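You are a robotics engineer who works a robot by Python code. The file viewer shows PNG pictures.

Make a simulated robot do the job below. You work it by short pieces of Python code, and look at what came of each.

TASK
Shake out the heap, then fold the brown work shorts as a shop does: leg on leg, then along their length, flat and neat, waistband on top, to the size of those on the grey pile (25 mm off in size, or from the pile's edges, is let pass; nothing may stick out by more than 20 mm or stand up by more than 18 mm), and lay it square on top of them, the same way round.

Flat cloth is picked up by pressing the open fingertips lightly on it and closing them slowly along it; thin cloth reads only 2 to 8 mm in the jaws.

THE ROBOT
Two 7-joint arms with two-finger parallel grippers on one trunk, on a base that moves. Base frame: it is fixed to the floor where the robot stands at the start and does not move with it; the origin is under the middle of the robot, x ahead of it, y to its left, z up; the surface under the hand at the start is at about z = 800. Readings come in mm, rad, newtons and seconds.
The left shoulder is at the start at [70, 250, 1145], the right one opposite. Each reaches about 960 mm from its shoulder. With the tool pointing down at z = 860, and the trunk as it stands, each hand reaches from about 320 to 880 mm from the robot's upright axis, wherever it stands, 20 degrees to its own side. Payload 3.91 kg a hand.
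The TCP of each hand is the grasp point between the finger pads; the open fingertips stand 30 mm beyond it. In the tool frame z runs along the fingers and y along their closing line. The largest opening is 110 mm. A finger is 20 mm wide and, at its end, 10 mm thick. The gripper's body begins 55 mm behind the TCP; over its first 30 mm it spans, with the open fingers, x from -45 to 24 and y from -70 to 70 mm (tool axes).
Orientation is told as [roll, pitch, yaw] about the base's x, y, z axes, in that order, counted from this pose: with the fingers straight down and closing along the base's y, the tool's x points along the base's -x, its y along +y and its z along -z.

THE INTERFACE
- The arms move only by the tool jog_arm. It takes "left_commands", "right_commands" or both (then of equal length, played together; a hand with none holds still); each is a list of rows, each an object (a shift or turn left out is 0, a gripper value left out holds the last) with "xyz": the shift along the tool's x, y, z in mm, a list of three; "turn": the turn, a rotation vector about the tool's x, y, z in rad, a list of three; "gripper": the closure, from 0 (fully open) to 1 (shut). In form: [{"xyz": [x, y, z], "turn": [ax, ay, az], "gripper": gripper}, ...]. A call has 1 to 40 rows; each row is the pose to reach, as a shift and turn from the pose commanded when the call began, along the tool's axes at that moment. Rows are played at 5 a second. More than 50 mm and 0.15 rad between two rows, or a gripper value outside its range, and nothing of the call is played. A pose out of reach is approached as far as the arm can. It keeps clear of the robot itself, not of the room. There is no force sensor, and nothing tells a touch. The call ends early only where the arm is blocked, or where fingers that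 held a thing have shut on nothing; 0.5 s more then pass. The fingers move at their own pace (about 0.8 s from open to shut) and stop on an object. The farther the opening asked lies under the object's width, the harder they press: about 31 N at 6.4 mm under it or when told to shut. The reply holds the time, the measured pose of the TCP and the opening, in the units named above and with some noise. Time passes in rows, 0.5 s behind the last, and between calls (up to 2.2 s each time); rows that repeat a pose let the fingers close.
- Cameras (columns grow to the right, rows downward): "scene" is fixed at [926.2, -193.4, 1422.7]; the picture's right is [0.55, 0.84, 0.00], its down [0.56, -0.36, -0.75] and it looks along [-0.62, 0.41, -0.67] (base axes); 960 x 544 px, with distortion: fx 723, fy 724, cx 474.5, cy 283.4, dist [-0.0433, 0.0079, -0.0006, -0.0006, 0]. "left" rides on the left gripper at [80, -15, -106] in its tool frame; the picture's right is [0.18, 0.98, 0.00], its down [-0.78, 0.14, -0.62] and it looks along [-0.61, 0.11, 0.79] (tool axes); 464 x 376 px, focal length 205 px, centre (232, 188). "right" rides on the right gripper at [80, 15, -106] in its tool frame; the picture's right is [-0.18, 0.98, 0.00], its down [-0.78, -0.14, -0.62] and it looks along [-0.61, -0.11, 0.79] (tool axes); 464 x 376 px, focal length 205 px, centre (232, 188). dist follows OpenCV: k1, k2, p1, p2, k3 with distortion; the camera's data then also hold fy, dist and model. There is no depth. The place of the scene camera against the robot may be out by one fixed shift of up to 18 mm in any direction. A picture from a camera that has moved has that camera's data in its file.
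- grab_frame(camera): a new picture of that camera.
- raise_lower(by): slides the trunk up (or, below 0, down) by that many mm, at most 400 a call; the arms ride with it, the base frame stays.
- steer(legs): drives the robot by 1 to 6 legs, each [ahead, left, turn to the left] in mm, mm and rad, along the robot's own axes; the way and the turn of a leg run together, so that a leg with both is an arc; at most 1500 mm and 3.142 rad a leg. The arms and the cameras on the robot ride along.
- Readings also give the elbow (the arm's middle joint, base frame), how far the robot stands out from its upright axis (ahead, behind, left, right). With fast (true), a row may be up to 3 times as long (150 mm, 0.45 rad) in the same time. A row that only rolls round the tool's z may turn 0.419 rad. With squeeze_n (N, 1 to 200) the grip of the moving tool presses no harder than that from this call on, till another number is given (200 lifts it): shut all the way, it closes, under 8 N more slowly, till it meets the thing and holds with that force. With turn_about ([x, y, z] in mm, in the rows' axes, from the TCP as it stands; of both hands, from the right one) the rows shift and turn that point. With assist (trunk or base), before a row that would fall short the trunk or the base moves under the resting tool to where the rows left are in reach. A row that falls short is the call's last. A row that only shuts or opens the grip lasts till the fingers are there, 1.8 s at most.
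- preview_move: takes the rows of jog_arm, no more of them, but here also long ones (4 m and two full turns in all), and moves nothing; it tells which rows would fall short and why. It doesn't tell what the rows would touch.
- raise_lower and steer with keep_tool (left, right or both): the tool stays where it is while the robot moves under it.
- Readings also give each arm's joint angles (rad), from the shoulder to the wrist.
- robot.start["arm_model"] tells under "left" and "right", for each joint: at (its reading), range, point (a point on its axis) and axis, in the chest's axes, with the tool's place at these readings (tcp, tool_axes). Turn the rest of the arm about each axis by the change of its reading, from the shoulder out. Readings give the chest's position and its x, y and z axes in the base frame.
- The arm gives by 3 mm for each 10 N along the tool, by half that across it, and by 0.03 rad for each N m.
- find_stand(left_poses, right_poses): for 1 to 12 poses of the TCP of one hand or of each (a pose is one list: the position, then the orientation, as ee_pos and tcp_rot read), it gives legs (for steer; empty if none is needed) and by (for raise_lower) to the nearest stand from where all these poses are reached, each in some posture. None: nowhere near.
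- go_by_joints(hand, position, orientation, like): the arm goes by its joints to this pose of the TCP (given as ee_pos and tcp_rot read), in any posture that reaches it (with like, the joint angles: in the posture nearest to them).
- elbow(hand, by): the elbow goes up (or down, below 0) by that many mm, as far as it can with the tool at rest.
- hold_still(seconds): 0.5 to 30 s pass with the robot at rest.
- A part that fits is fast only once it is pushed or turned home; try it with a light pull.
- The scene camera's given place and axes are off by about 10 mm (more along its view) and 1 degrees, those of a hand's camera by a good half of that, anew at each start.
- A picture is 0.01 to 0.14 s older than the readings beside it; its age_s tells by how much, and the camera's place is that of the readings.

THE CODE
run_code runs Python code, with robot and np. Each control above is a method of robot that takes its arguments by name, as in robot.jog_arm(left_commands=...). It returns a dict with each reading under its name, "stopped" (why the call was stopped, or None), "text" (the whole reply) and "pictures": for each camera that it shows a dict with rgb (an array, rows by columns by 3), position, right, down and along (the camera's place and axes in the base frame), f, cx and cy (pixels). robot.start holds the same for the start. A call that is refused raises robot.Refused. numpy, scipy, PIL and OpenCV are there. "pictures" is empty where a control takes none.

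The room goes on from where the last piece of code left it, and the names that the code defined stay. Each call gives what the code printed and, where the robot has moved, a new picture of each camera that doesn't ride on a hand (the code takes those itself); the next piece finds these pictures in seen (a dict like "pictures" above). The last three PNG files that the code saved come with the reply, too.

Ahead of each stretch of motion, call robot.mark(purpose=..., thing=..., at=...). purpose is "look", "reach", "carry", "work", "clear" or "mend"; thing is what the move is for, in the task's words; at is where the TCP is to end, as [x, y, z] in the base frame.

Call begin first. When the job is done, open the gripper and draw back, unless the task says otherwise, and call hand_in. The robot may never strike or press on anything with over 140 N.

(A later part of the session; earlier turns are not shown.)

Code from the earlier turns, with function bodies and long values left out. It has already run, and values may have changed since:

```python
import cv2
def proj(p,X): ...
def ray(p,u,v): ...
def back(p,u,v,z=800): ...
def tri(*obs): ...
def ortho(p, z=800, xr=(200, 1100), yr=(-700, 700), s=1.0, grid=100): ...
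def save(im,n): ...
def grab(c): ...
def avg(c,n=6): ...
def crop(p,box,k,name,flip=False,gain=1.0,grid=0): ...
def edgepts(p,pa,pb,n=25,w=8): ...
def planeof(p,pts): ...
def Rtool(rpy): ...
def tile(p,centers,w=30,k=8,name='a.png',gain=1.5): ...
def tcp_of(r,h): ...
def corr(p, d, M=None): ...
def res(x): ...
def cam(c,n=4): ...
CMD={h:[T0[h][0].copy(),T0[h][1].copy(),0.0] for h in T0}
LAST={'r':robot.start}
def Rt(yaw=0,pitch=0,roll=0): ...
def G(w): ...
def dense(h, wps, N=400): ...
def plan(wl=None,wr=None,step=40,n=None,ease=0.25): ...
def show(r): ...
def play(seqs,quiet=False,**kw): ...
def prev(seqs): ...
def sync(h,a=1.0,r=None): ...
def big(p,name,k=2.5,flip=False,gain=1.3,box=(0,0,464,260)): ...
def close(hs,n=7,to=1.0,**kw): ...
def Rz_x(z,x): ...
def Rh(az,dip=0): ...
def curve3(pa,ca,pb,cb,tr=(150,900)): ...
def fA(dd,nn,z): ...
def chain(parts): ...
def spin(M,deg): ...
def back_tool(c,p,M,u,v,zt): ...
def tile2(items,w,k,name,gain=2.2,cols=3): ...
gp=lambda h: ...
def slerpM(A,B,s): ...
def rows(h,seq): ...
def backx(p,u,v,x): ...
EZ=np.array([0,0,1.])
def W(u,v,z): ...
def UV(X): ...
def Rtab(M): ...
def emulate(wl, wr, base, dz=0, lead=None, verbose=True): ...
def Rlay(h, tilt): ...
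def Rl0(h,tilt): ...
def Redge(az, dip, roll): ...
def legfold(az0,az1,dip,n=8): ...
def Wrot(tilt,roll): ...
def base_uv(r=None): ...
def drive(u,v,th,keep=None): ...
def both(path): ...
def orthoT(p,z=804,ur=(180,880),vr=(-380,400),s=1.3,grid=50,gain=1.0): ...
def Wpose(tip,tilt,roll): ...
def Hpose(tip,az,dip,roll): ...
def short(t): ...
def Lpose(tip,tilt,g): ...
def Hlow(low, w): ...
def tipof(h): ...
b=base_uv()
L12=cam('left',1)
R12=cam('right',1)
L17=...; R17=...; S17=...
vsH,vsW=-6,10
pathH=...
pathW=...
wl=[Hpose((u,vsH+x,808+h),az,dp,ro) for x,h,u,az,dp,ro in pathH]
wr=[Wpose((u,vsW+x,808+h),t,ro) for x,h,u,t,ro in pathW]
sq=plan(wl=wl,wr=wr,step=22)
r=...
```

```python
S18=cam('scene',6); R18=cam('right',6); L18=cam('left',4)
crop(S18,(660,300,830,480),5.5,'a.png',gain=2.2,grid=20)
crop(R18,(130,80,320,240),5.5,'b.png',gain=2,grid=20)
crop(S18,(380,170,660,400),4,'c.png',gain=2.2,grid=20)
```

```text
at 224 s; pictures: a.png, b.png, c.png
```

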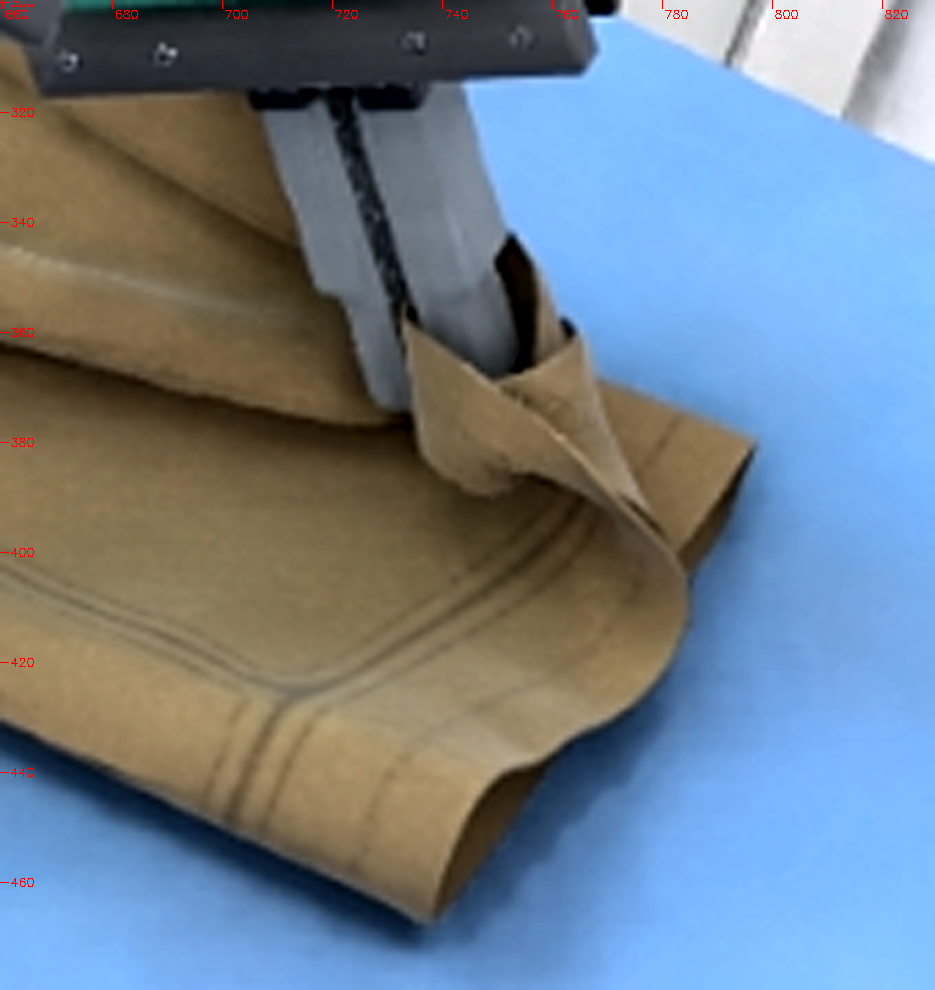

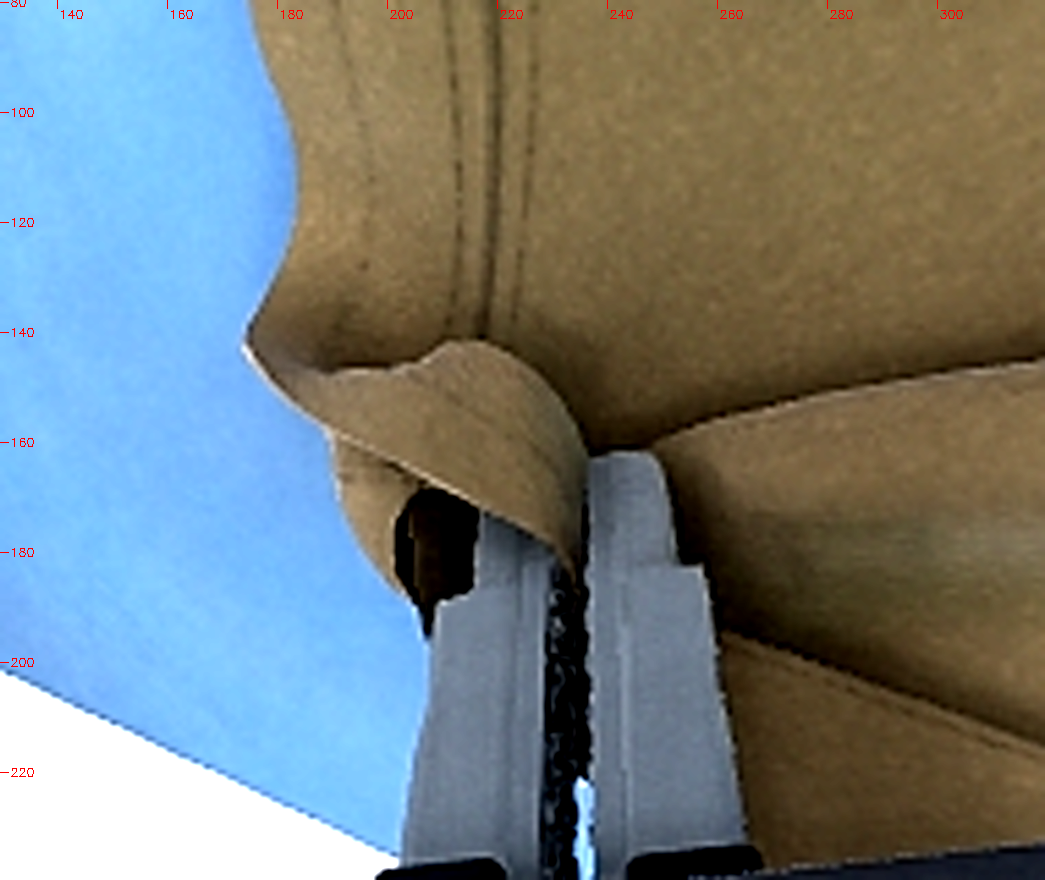

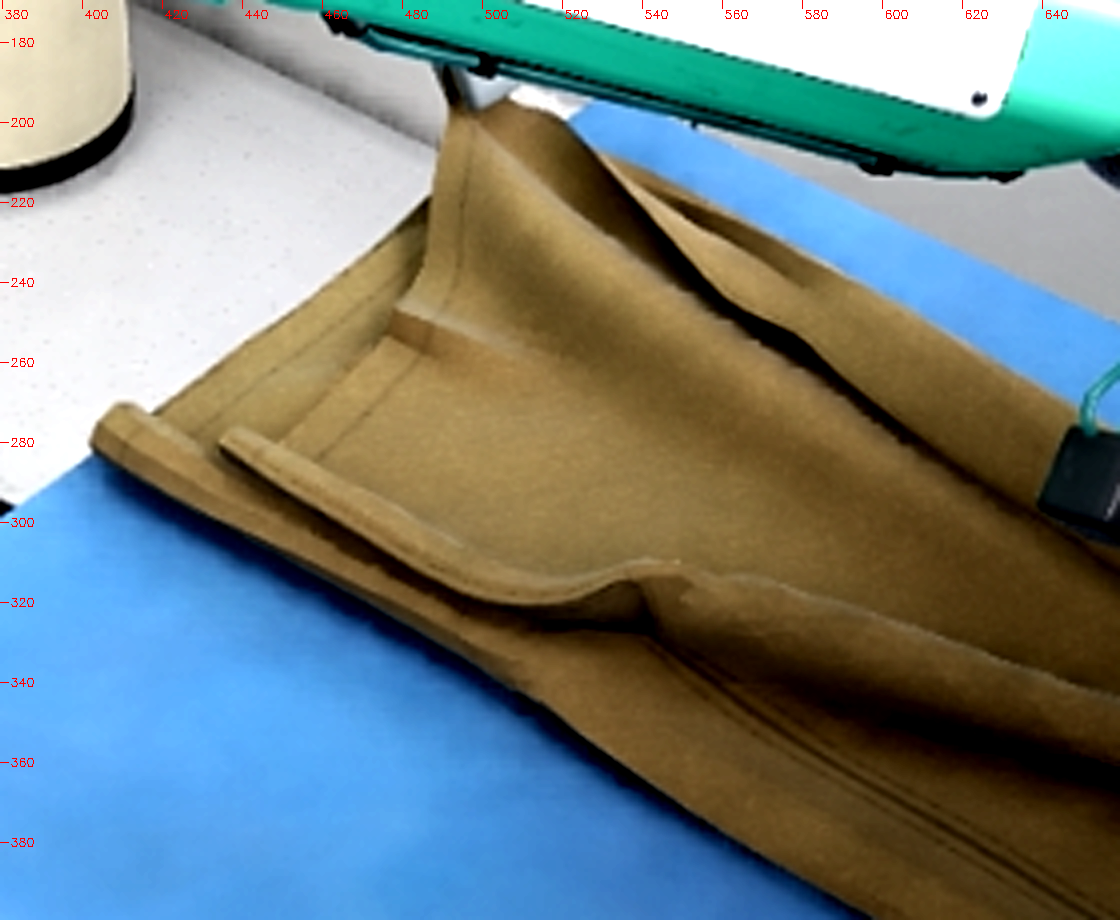

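```python
for h in CMD: sync(h,0.6)
p0,M0,_=CMD['right']; zt=M0[:,2]
seq=[(p0+EZ*2,M0,G(14)),(p0-zt*5+EZ*4,M0,G(26)),(p0-zt*22+EZ*8,M0,G(28)),(p0-zt*50+EZ*12,M0,G(28)),(p0-zt*85+EZ*16,M0,G(28))]
r=prev({'right':seq})
if 'every row' in r['text']:
    robot.mark(purpose='clear',thing='waistband corner of the brown work shorts',at=[float(a) for a in seq[-1][0]])
    r=play({'right':seq})
    S19=cam('scene',3); save(orthoT(S19,gain=1.5),'a.png')
    L19=cam('left',2); R19=cam('right',2); save(np.hstack([cv2.resize(p['rgb'][:260],None,fx=1.7,fy=1.7) for p in (L19,R19)]),'b.png')
```

```text
every row is in reach
left [194.8 323.5 866.3] [ 26.4  10.1 -89.3] w 2.8 err [-2.3 -0.3 -0. ] [-0.     0.007 -0.003] q [ 1.26  0.68 -1.64  2.4  -2.42  1.68  2.96]
right [580.3 340.4 948.4] [-30.8   3.  111.4] w 28.6 err [ 1.3 -1.6  0.3] [ 0.004 -0.005 -0.007] q [ 1.76  0.01 -2.04  1.   -1.65  0.99  2.57]
t 226.0 stopped None chest [-181.4, 87.2, 1143.2]
at 226 s; pictures: scene, a.png, b.png
```

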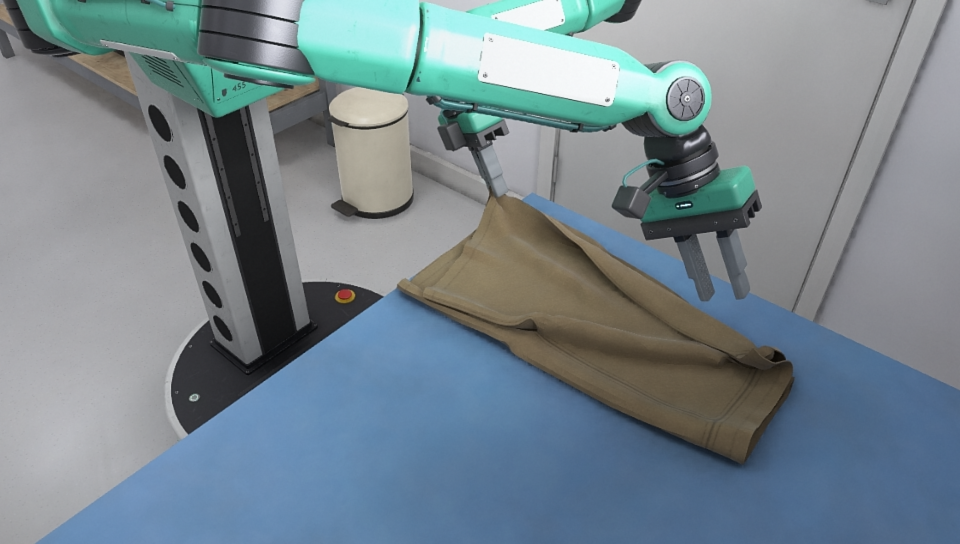

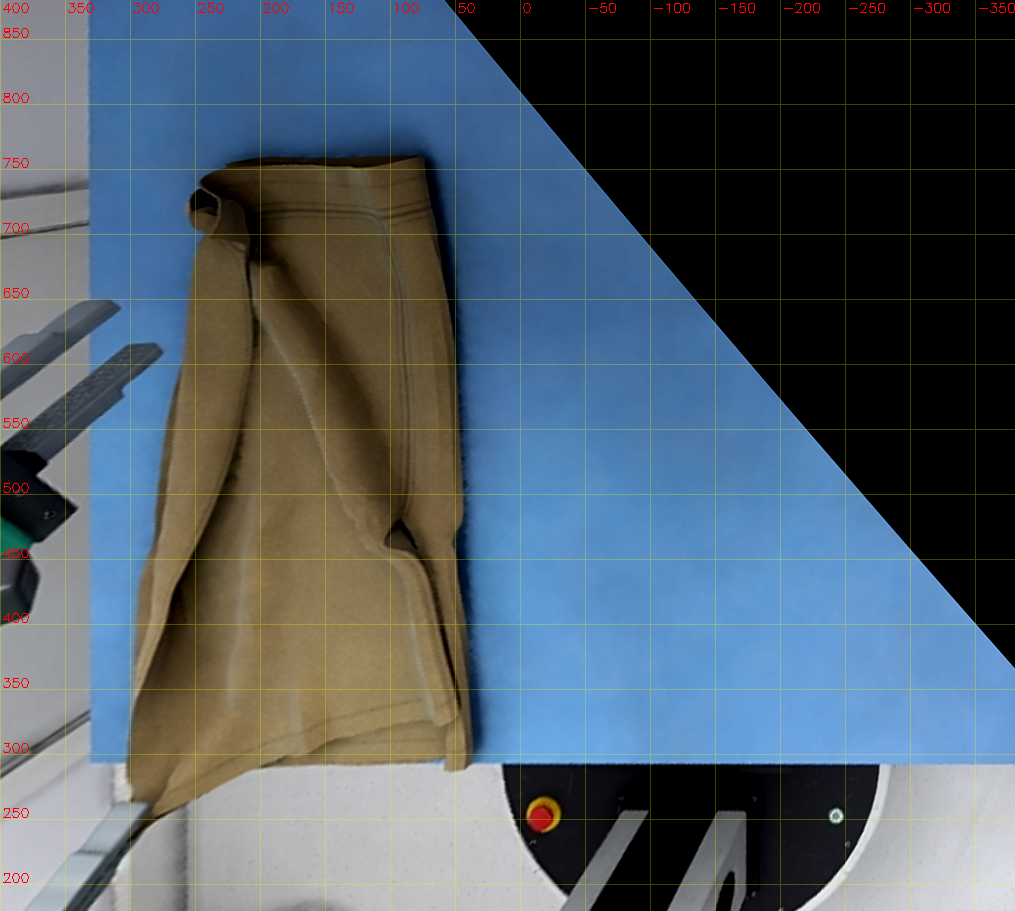

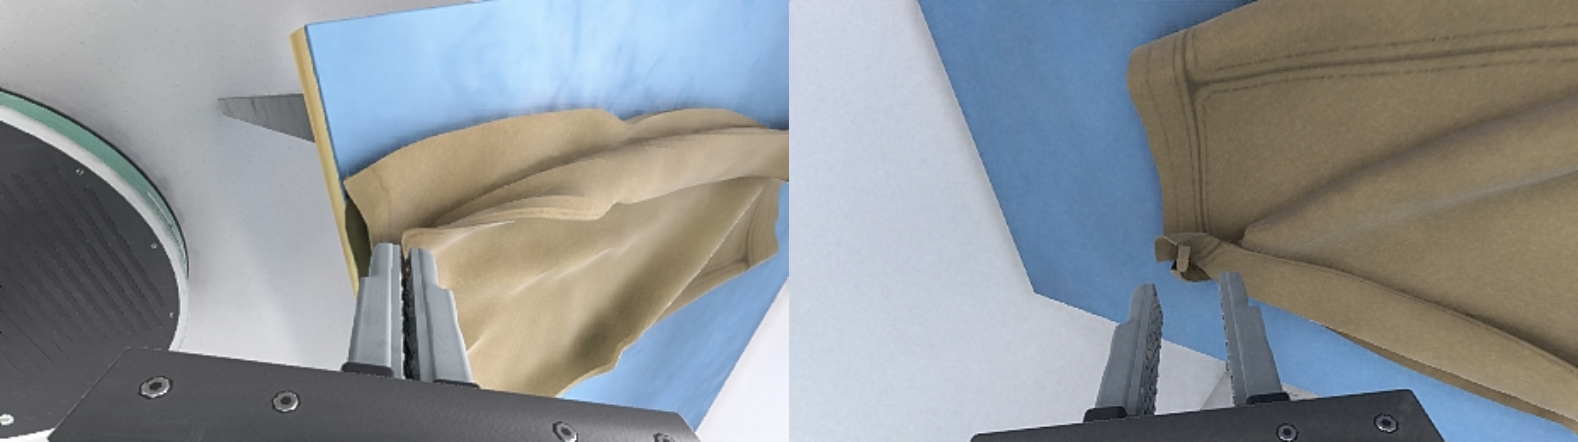

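```python
S19=cam('scene',8); R19=cam('right',8)
crop(S19,(700,320,810,420),8,'a.png',gain=2.4,grid=20)
crop(R19,(195,110,300,190),9,'b.png',gain=2.2,grid=20)
```

```text
at 226 s; pictures: a.png, b.png
```

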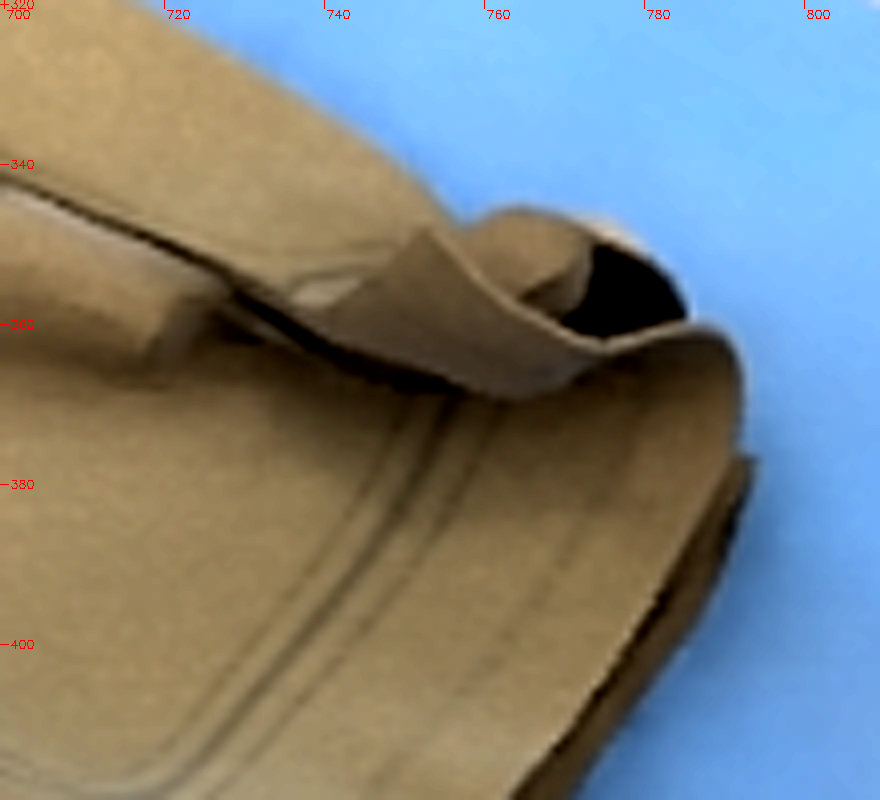

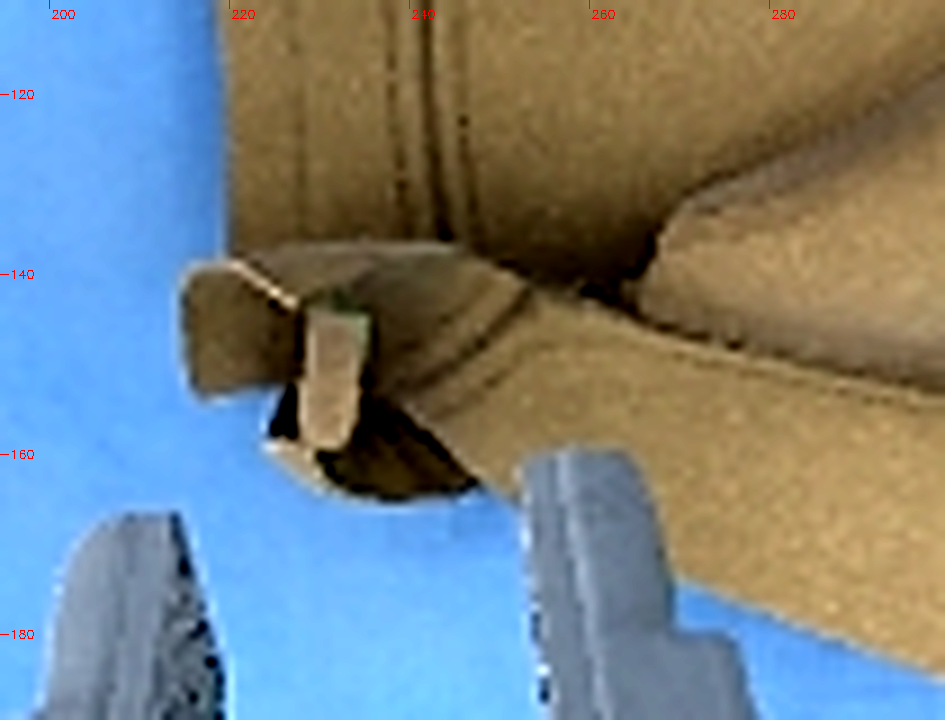

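```python
L19=cam('left',6)
crop(L19,(170,80,300,190),7,'a.png',gain=1.6,grid=10)
save(orthoT(L19,ur=(240,520),vr=(150,360),s=3,gain=1.3),'b.png')
print([UV(back(L19,203,106,z)).round(1) for z in (803,808)], UV(back(L19,180,14,801)).round(1))
print(tipof('left'), UV(tcp_of(LAST['r'],'left')[0]+30*tcp_of(LAST['r'],'left')[1][:,2]))
```

```text
[array([288.4, 285.3, 803. ]), array([286.8, 286.5, 808. ])] [287.2 340.2 801. ]
[294.227 256.578 839.959] [291.759 256.902 839.847]
at 226 s; pictures: a.png, b.png
```

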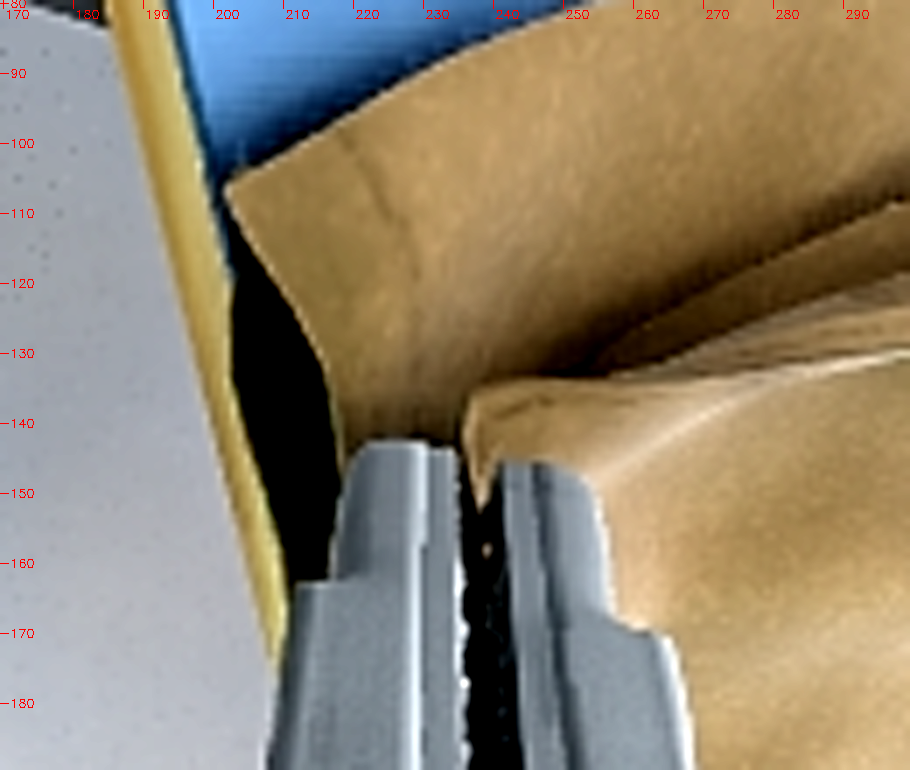

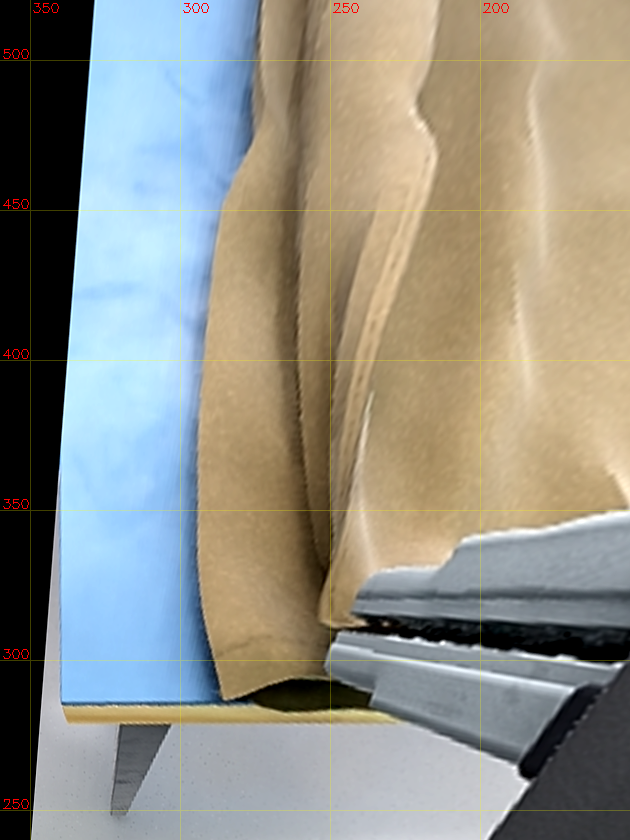

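```python
for base in ((-215,135,0),(-240,135,0),(-240,80,0),(-240,200,0)):
    for az,dip,ro in ((0,25,-90),(0,25,-78),(-12,25,-85),(0,25,90)):
        dv=base[1]-135; du=base[0]+154
        wl=[Hpose((292+du,257+dv,850),4,62,-68),Hpose((292,272,850),az,45,(ro-68)/2),Hpose((250,272,815),az,dip,ro),Hpose((285,272,803),az,dip,ro)]
        wr=[Hpose((600+du,150+dv,950),0,60,90),Hpose((450,80,900),10,60,0),Hpose((250,70,815),10,25,-90),Hpose((285,70,803),10,25,-90)]
        print(base,az,dip,ro,short(emulate(wl,wr,base,0)))
```

```text
(-215, 135, 0) 0 25 -90 left hand would fall short: row 3, 4 (row 3: joint 5, 7 at its end (1 is at the shoulder); short by 58.0 mm and 0.349 rad; another posture of the arm  | right hand would fall short: row 3, 4 (row 3: joint 3, 5 at its end (1 is at the shoulder); short by 30.0 mm and 0.209 rad; another posture of the arm
(-215, 135, 0) 0 25 -78 left hand would fall short: row 3, 4 (row 3: joint 5, 7 at its end (1 is at the shoulder); short by 55.0 mm and 0.297 rad; another posture of the arm  | right hand would fall short: row 3, 4 (row 3: joint 3, 5 at its end (1 is at the shoulder); short by 30.0 mm and 0.209 rad; another posture of the arm
(-215, 135, 0) -12 25 -85 left hand would fall short: row 3, 4 (row 3: joint 5, 7 at its end (1 is at the shoulder); short by 56.0 mm and 0.314 rad; another posture of the arm  | right hand would fall short: row 3, 4 (row 3: joint 3, 5 at its end (1 is at the shoulder); short by 30.0 mm and 0.209 rad; another posture of the arm
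(-215, 135, 0) 0 25 90 left hand would fall short: row 3, 4 (row 3: joint 3, 5 at its end (1 is at the shoulder); short by 17.0 mm and 0.367 rad; another posture of the arm  | right hand would fall short: row 3, 4 (row 3: joint 3, 5 at its end (1 is at the shoulder); short by 30.0 mm and 0.209 rad; another posture of the arm
(-240, 135, 0) 0 25 -90 left hand would fall short: row 3, 4 (row 3: joint 5, 7 at its end (1 is at the shoulder); short by 55.0 mm and 0.332 rad; another posture of the arm  | right hand would fall short: row 3, 4 (row 3: joint 3, 5 at its end (1 is at the shoulder); short by 34.0 mm and 0.244 rad; another posture of the arm
(-240, 135, 0) 0 25 -78 left hand would fall short: row 3, 4 (row 3: joint 5, 7 at its end (1 is at the shoulder); short by 52.0 mm and 0.279 rad; another posture of the arm  | right hand would fall short: row 3, 4 (row 3: joint 3, 5 at its end (1 is at the shoulder); short by 34.0 mm and 0.244 rad; another posture of the arm
(-240, 135, 0) -12 25 -85 left hand would fall short: row 3, 4 (row 3: joint 5 at its end (1 is at the shoulder); short by 53.0 mm and 0.314 rad; another posture of the arm rea | right hand would fall short: row 3, 4 (row 3: joint 3, 5 at its end (1 is at the shoulder); short by 34.0 mm and 0.244 rad; another posture of the arm
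(-240, 135, 0) 0 25 90 left hand would fall short: row 3, 4 (row 3: joint 3, 5 at its end (1 is at the shoulder); short by 17.0 mm and 0.367 rad; another posture of the arm  | right hand would fall short: row 3, 4 (row 3: joint 3, 5 at its end (1 is at the shoulder); short by 34.0 mm and 0.244 rad; another posture of the arm
(-240, 80, 0) 0 25 -90 left hand would fall short: row 3, 4 (row 3: joint 5, 7 at its end (1 is at the shoulder); short by 55.0 mm and 0.332 rad; another posture of the arm  | right hand would fall short: row 4 (row 4: joint 3, 5 at its end (1 is at the shoulder); short by 13.0 mm and 0.017 rad; another posture of the arm re
(-240, 80, 0) 0 25 -78 left hand would fall short: row 3, 4 (row 3: joint 5, 7 at its end (1 is at the shoulder); short by 53.0 mm and 0.279 rad; another posture of the arm  | right hand would fall short: row 4 (row 4: joint 3, 5 at its end (1 is at the shoulder); short by 13.0 mm and 0.017 rad; another posture of the arm re
(-240, 80, 0) -12 25 -85 left hand would fall short: row 3, 4 (row 3: joint 5 at its end (1 is at the shoulder); short by 53.0 mm and 0.297 rad; another posture of the arm rea | right hand would fall short: row 4 (row 4: joint 3, 5 at its end (1 is at the shoulder); short by 13.0 mm and 0.017 rad; another posture of the arm re
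(-240, 80, 0) 0 25 90 left hand would fall short: row 3, 4 (row 3: joint 3, 5 at its end (1 is at the shoulder); short by 38.0 mm and 0.82 rad; another posture of the arm r | right hand would fall short: row 4 (row 4: joint 3, 5 at its end (1 is at the shoulder); short by 13.0 mm and 0.017 rad; another posture of the arm re
(-240, 200, 0) 0 25 -90 left hand would fall short: row 3, 4 (row 3: joint 5, 7 at its end (1 is at the shoulder); short by 56.0 mm and 0.349 rad; another posture of the arm  | right hand would fall short: row 3, 4 (row 3: joint 3, 5 at its end (1 is at the shoulder); short by 75.0 mm and 0.559 rad; another posture of the arm
(-240, 200, 0) 0 25 -78 left hand would fall short: row 3, 4 (row 3: joint 5, 7 at its end (1 is at the shoulder); short by 50.0 mm and 0.279 rad; another posture of the arm  | right hand would fall short: row 3, 4 (row 3: joint 3, 5 at its end (1 is at the shoulder); short by 75.0 mm and 0.559 rad; another posture of the arm
(-240, 200, 0) -12 25 -85 left hand would fall short: row 3, 4 (row 3: joint 5, 7 at its end (1 is at the shoulder); short by 50.0 mm and 0.297 rad; another posture of the arm  | right hand would fall short: row 3, 4 (row 3: joint 3, 5 at its end (1 is at the shoulder); short by 75.0 mm and 0.559 rad; another posture of the arm
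(-240, 200, 0) 0 25 90 right hand would fall short: row 3, 4 (row 3: joint 3, 5 at its end (1 is at the shoulder); short by 75.0 mm and 0.559 rad; another posture of the arm
at 226 s; pictures: scene
```

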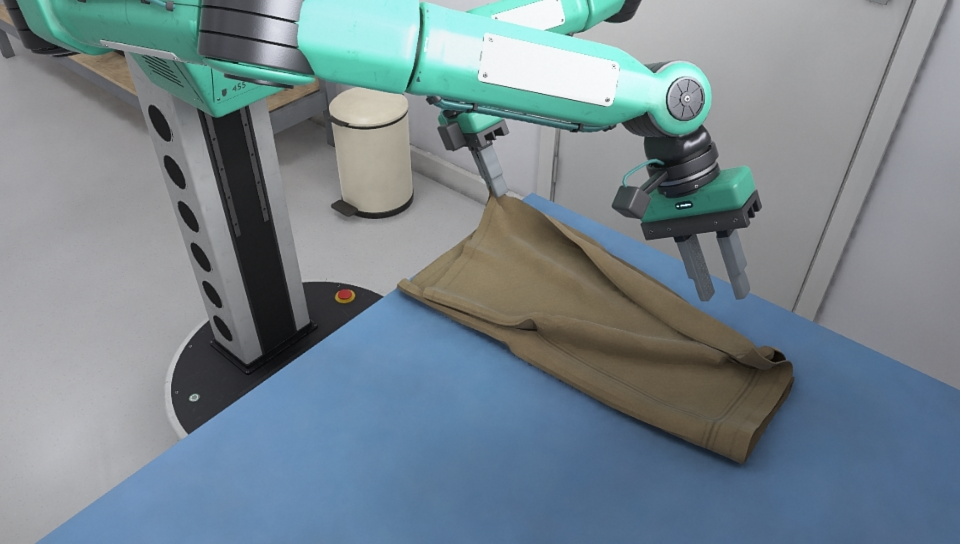

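```python
for base,dz in (((-230,160,0),0),((-230,160,0),-120),((-260,160,0),-180),((-260,160,0),-120)):
    for az,dip,ro in ((-8,38,90),(-8,28,90),(-8,35,-80)):
        dv=base[1]-135; du=base[0]+154
        wl=[Hpose((292+du,257+dv,850+dz),4,62,-68),Hpose((292,272,850),az,50,(ro-68)/2),Hpose((250,272,815),az,dip,ro),Hpose((285,272,803),az,dip,ro)]
        wr=[Hpose((600+du,150+dv,950+dz),0,60,90),Hpose((450,80,900),10,60,0),Hpose((250,70,815),8,dip,-90),Hpose((285,70,803),8,dip,-90)]
        print(base,dz,az,dip,ro,short(emulate(wl,wr,base,dz)).replace('(1 is at the shoulder)','').replace('hand would fall short','')[:220])
```

```text
(-230, 160, 0) 0 -8 38 90 left : row 3, 4 (row 3: joint 3, 5 at its end ; short by 7.0 mm and 0.122 rad; another posture of the arm r
(-230, 160, 0) 0 -8 28 90 left : row 3, 4 (row 3: joint 3, 5 at its end ; short by 22.0 mm and 0.471 rad; another posture of the arm  | right : row 3, 4 (row 3: joint 3, 5 at its end ; short by 34.0 mm and 0.244 rad; another posture of the arm
(-230, 160, 0) 0 -8 35 -80 left : row 3, 4 (row 3: joint 5, 7 at its end ; short by 32.0 mm and 0.14 rad; another posture of the arm r | right : row 3, 4 (row 3: joint 3, 5 at its end ; short by 8.0 mm and 0.052 rad; another posture of the arm 
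(-230, 160, 0) -120 -8 38 90 left : row 3 (row 3: joint 4 at its end ; short by 6.0 mm and 0.122 rad; another posture of the arm reaches
(-230, 160, 0) -120 -8 28 90 left : row 3 (row 3: joint 4 at its end ; short by 17.0 mm and 0.367 rad; another posture of the arm reache
(-230, 160, 0) -120 -8 35 -80 left : row 3 (row 3: joint 4 at its end ; short by 12.0 mm and 0.052 rad; another posture of the arm reache
(-260, 160, 0) -180 -8 38 90 OK
(-260, 160, 0) -180 -8 28 90 left : row 3 (row 3: joint 4 at its end ; short by 4.0 mm and 0.052 rad; another posture of the arm reaches
(-260, 160, 0) -180 -8 35 -80 OK
(-260, 160, 0) -120 -8 38 90 OK
(-260, 160, 0) -120 -8 28 90 OK
(-260, 160, 0) -120 -8 35 -80 OK
at 226 s; pictures: scene
```

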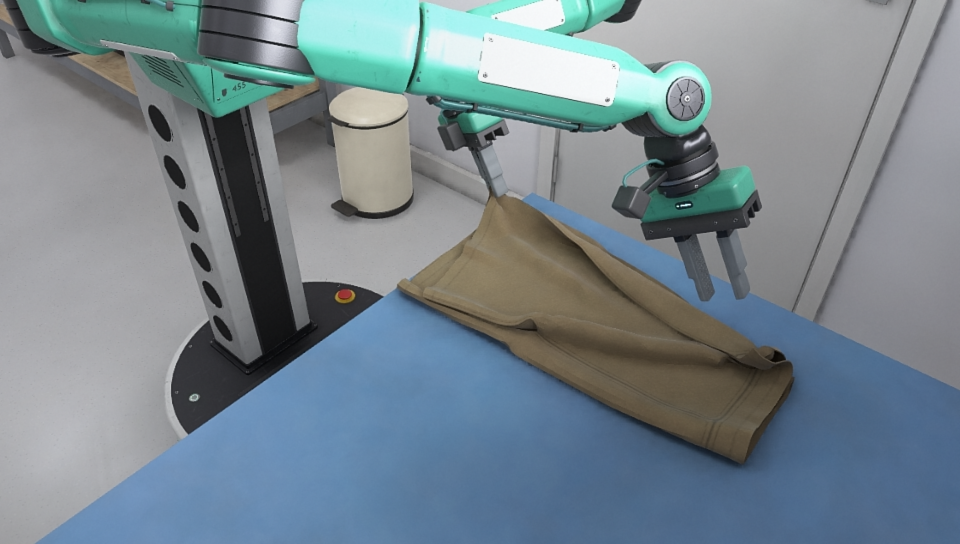

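```python
def trunk(by,keep=None):
    old={h:tcp_of(LAST['r'],h) for h in CMD}
    r=robot.raise_lower(by=by,**({'keep_tool':keep} if keep else {})); LAST['r']=r
    for h in CMD: CMD[h][0]=CMD[h][0]+tcp_of(r,h)[0]-old[h][0]
    print('trunk',r['chest position'],r['stopped']); return r
robot.mark(purpose='reach',thing='hems of the brown work shorts',at=[float(a) for a in W(312,95,845)])
r=drive(-260,160,0,keep='left'); r=trunk(-120,keep='both'); show(r)
for h in CMD: sync(h,0.7)
wr=[Hpose((480,130,900),4,60,0)+(0.9,),Hpose((322,98,838),8,60,-90)+(1.0,)]
wl=[Hpose((310,264,836),0,60,-75),Hpose((336,268,828),-4,58,-80)]
sq=plan(wl=wl,wr=wr); r=prev(sq)
if 'every row' in r['text']:
    r=play(sq)
    S20=cam('scene',3); save(orthoT(S20,gain=1.5,ur=(220,520),vr=(0,360),s=2.5),'a.png')
    L20=cam('left',2); R20=cam('right',2); save(np.hstack([cv2.resize(p['rgb'][:260],None,fx=1.7,fy=1.7) for p in (L20,R20)]),'b.png')
```

```text
base [-262.   157.4   -0.1] [-295.6, 77.7, 0.282] None
left uv [276.6 256.1 866.7] 2.8
right uv [542.7 193.  948.9] 28.6
trunk [-292.8, 80.5, 1021.6] None
left [191.8 323.  867.2] [ 26.4  10.  -89.1] w 2.8 err [-2.3 -0.3 -0. ] [-0.001  0.007 -0.001] q [ 1.49  0.6  -1.44  2.14 -2.08  1.68  2.74]
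right [468.4 336.1 949.7] [-30.8   3.  111.6] w 28.6 err [ 1.3 -1.6  0.3] [ 0.004 -0.005 -0.007] q [ 1.9   0.02 -1.95  0.97 -1.53  1.13  2.45]
t 231.8 stopped None chest [-292.8, 80.5, 1021.6]
every row is in reach
left [231.7 347.6 853. ] [ 31.1   5.5 -86.6] w 2.8 err [-0.2 -0.4 -0.4] [ 0.003  0.009 -0.006] q [ 1.43  0.65 -1.43  2.06 -2.18  1.53  2.7 ]
right [267.6 176.9 862.9] [ 30.2   0.4 -65.8] w 0.0 err [-0.4 -1.2 -1.1] [ 0.008 -0.    -0.002] q [ 2.11  0.41 -2.17  2.05 -1.87  0.97  0.03]
t 239.2 stopped None chest [-293.0, 79.8, 1024.2]
at 239 s; pictures: scene, a.png, b.png
```

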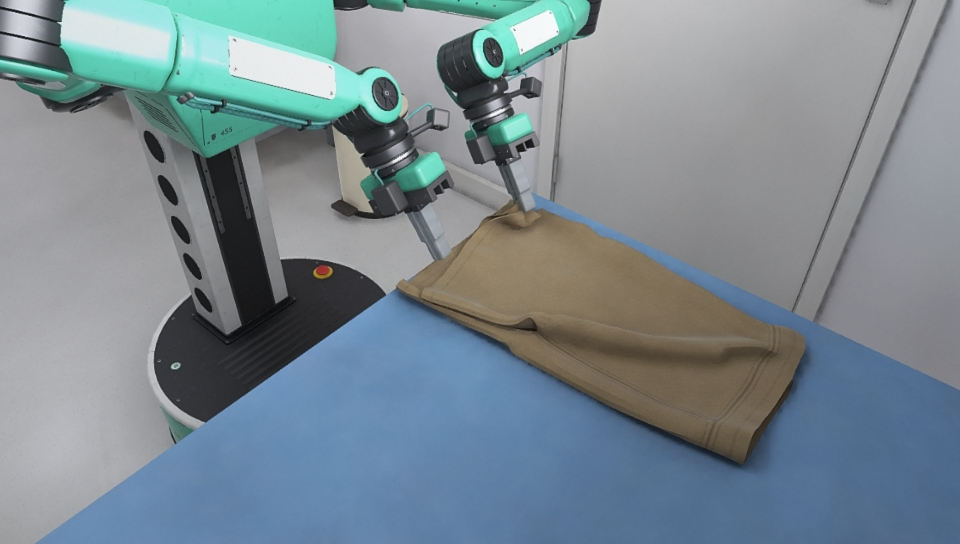

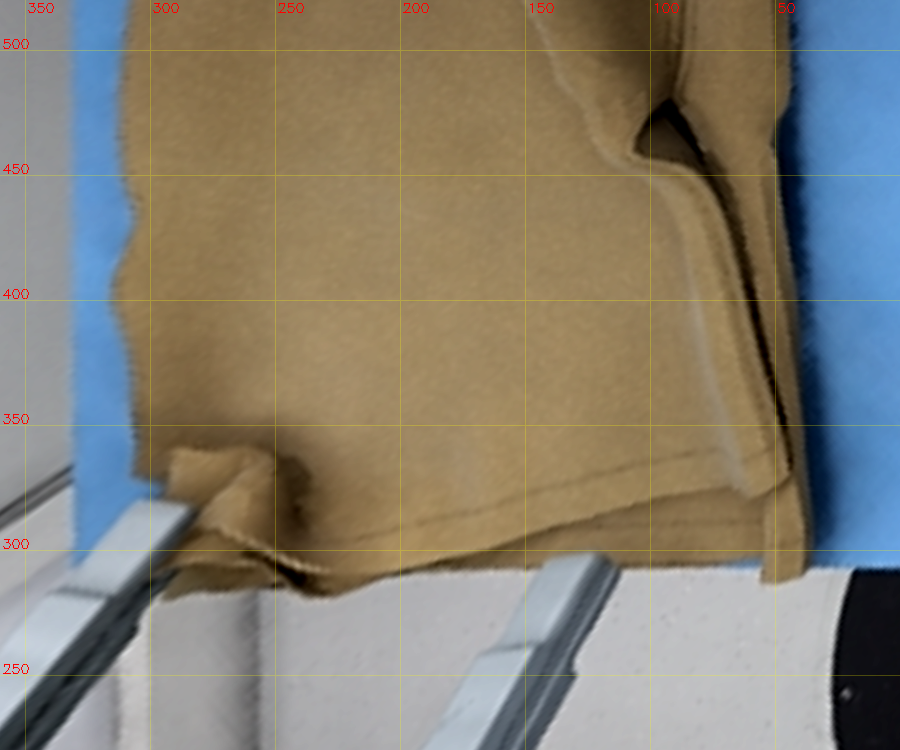

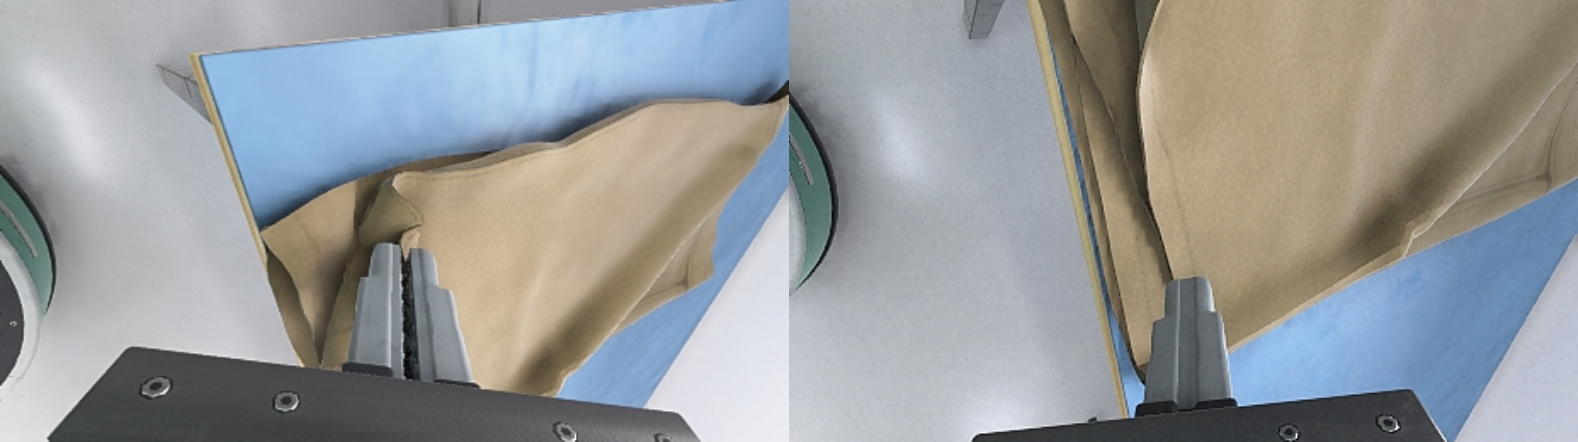

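```python
def tipm(h,r=None):
    p,M=tcp_of(r or LAST['r'],h); return UV(p+30*M[:,2])
e0={h:tipm(h)-tipof(h) for h in CMD}
robot.mark(purpose='work',thing='draw the hems of the brown work shorts over the table edge',at=[float(a) for a in W(290,98,832)])
sq=plan(wl=[Hpose((334,268,811),-4,58,-80)],wr=[Hpose((320,95,807),8,60,-90)],n=5)
r=play(sq)
for h in CMD: print(h,tipm(h).round(1),(tipm(h)-tipof(h)-e0[h]).round(1))
L20=cam('left',2); R20=cam('right',2); tile2([(L20,(230,140)),(R20,(230,160))],70,5,'a.png',gain=1.3,cols=2)
```

```text
left [229.3 346.9 836.5] [ 31.7   5.3 -86.6] w 2.8 err [-0.7 -0.6  0.1] [ 0.001 -0.001 -0.007] q [ 1.4   0.65 -1.44  2.07 -2.22  1.51  2.71]
right [266.9 174.6 834.9] [ 30.3   0.1 -65.8] w 0.0 err [ 0.  -0.1  1.9] [ 0.004 -0.004 -0.001] q [ 2.06  0.4  -2.19  2.05 -1.95  0.96  0.08]
t 240.9 stopped None chest [-294.0, 79.6, 1024.2]
left [333.2 267.5 811.1] [-0.3 -0.1  0.6]
right [320.1  95.  809. ] [0.8 0.9 3. ]
at 241 s; pictures: scene, a.png
```

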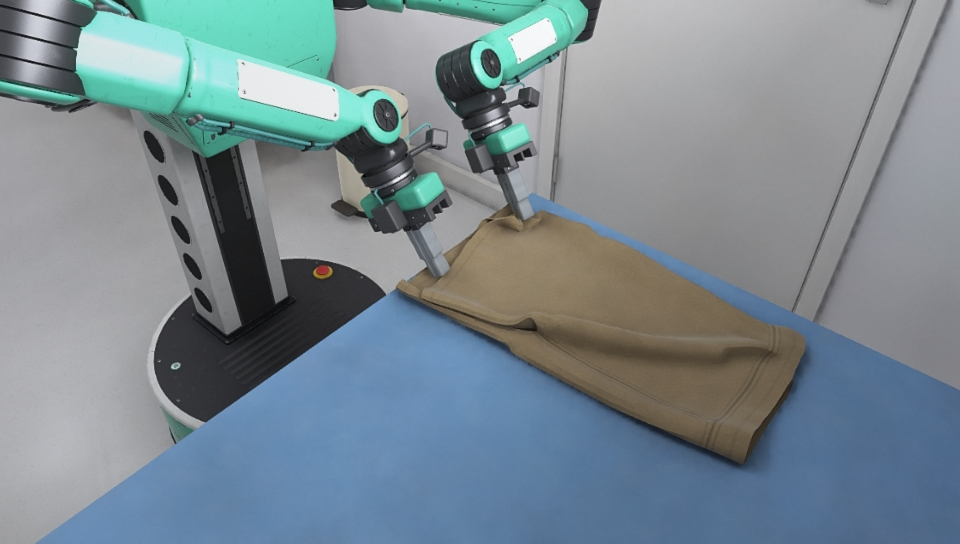

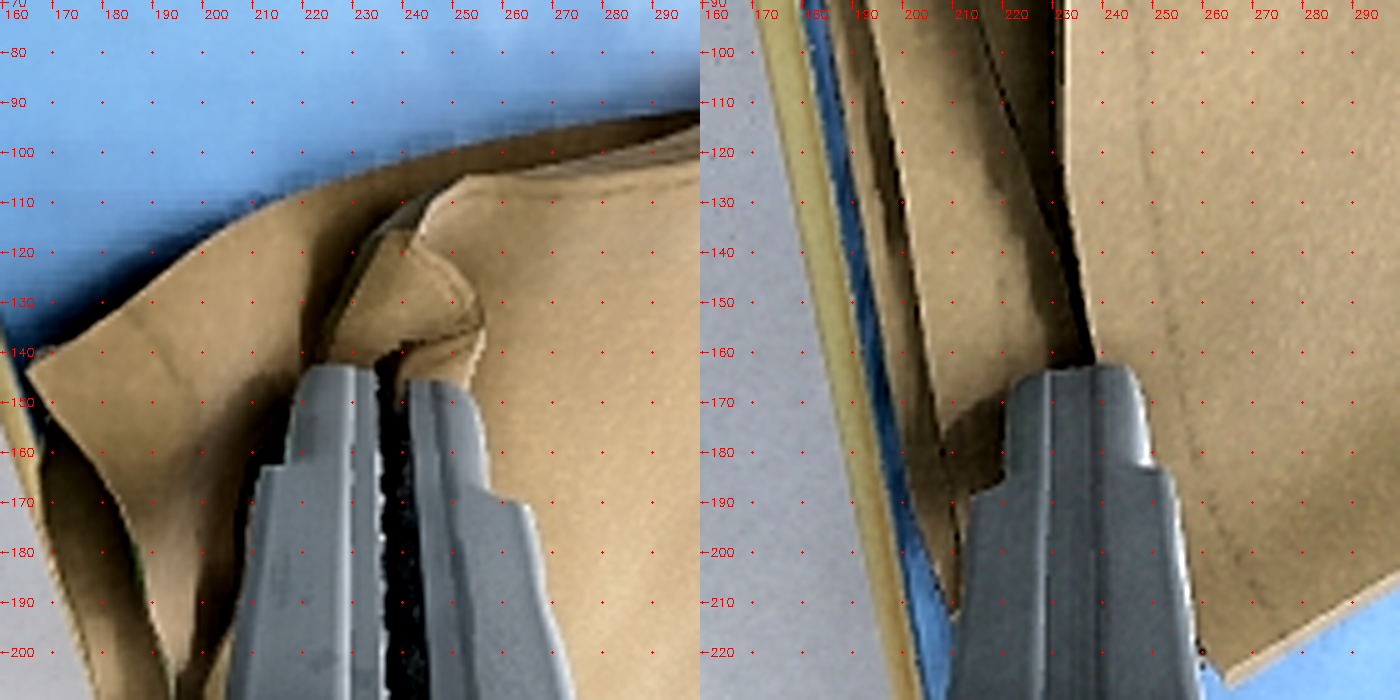

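```python
sl=[];sr=[]
for s,dz in [(0,0),(.12,0),(.3,0),(.5,0),(.7,0),(.88,0),(1,0),(1,0)]:
    sl.append(Hpose((334-36*s,268,808+dz),-4,58,-80)+(1.0,)); sr.append(Hpose((320-21*s,95,807.8+dz),8,60,-90)+(1.0,))
r=play({'left':sl,'right':sr})
for h in CMD: print(h,tipm(h).round(1),(tipm(h)-tipof(h)-e0[h]).round(1))
S20=cam('scene',3); save(orthoT(S20,gain=1.5,ur=(220,520),vr=(0,360),s=2.5),'b.png')
L20=cam('left',2); R20=cam('right',2); tile2([(L20,(230,140)),(R20,(230,160))],70,5,'a.png',gain=1.3,cols=2)
```

```text
left [195.3 337.7 834.9] [ 32.    5.3 -86.5] w 2.8 err [-0.1  0.3  1.5] [ 0.001 -0.006 -0.006] q [ 1.4   0.68 -1.46  2.17 -2.24  1.55  2.79]
right [246.7 168.2 834.8] [ 30.2   0.1 -65.8] w 0.0 err [-0.  -0.6  1. ] [ 0.003 -0.002 -0.001] q [ 2.08  0.4  -2.19  2.11 -1.97  0.98  0.13]
t 242.8 stopped None chest [-294.0, 79.6, 1022.9]
left [298.1 268.2 809.6] [0.6 0.5 2.1]
right [298.9  94.5 808.9] [0.5 0.4 2.1]
at 243 s; pictures: scene, b.png, a.png
```

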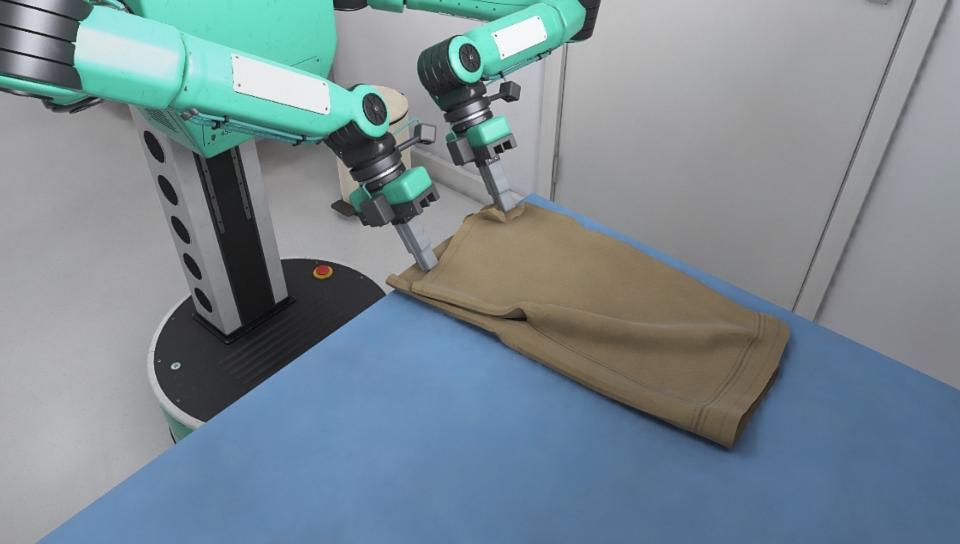

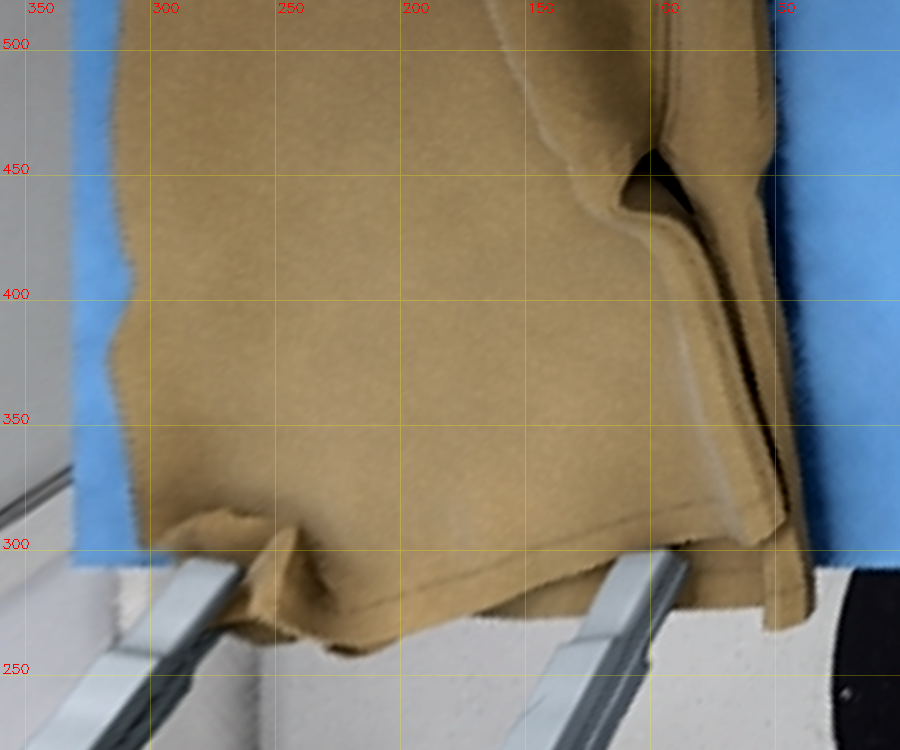

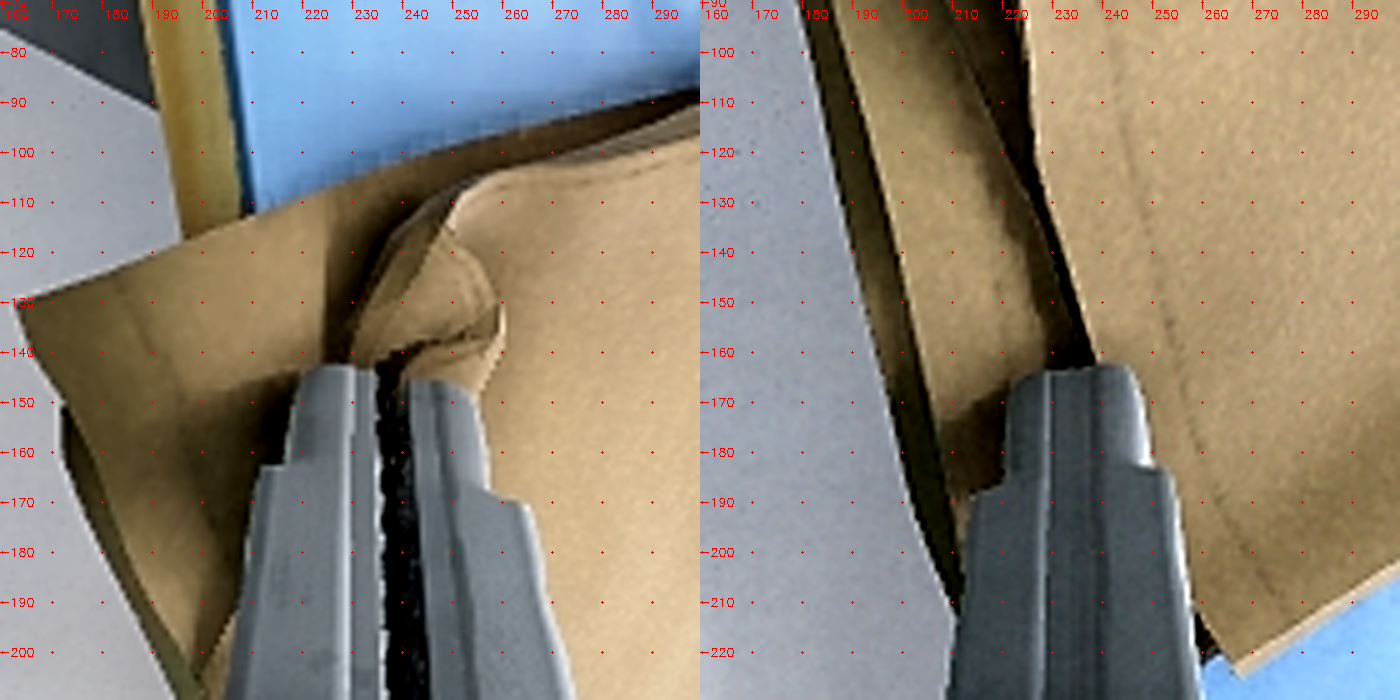

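```python
def HR(u,v,z): return Hpose((u,v,z),8,60,-90)+(1.0,)
r=play({'right':[HR(299,95,816),HR(308,94,828),HR(330,91,832),HR(348,88,826),HR(352,88,817),HR(352,88,812.5),HR(352,88,812.5)]},quiet=True)
dz=(tipm('right')-tipof('right')-e0['right']); print(tipm('right'),dz)
zc=812.5+(dz[2]-1.3); zc=float(np.clip(zc,810.5,814)); print(zc)
r=play({'right':[HR(352-28*s,88,zc) for s in (0,.12,.35,.6,.85,1,1)]})
print((tipm('right')-tipof('right')-e0['right']))
S20=cam('scene',3); save(orthoT(S20,gain=1.5,ur=(220,520),vr=(0,360),s=2.5),'b.png')
L20=cam('left',2); R20=cam('right',2); tile2([(L20,(230,140)),(R20,(220,160))],80,4,'a.png',gain=1.3,cols=2)
```

```text
[351.973  87.88  811.51 ] [0.605 0.795 0.039]
811.2392711865485
left [194.8 337.7 834.9] [ 31.9   5.3 -86.5] w 2.8 err [-0.6  0.3  1.5] [ 0.    -0.005 -0.005] q [ 1.4   0.68 -1.46  2.17 -2.24  1.55  2.79]
right [273.5 169.2 836.8] [ 30.3   0.  -65.8] w 0.0 err [ 0.8  0.1 -0.4] [ 0.002 -0.005 -0.001] q [ 2.06  0.42 -2.2   2.04 -1.94  0.96  0.05]
t 246.7 stopped None chest [-293.9, 79.6, 1023.7]
[1.58  0.798 0.69 ]
at 247 s; pictures: scene, b.png, a.png
```

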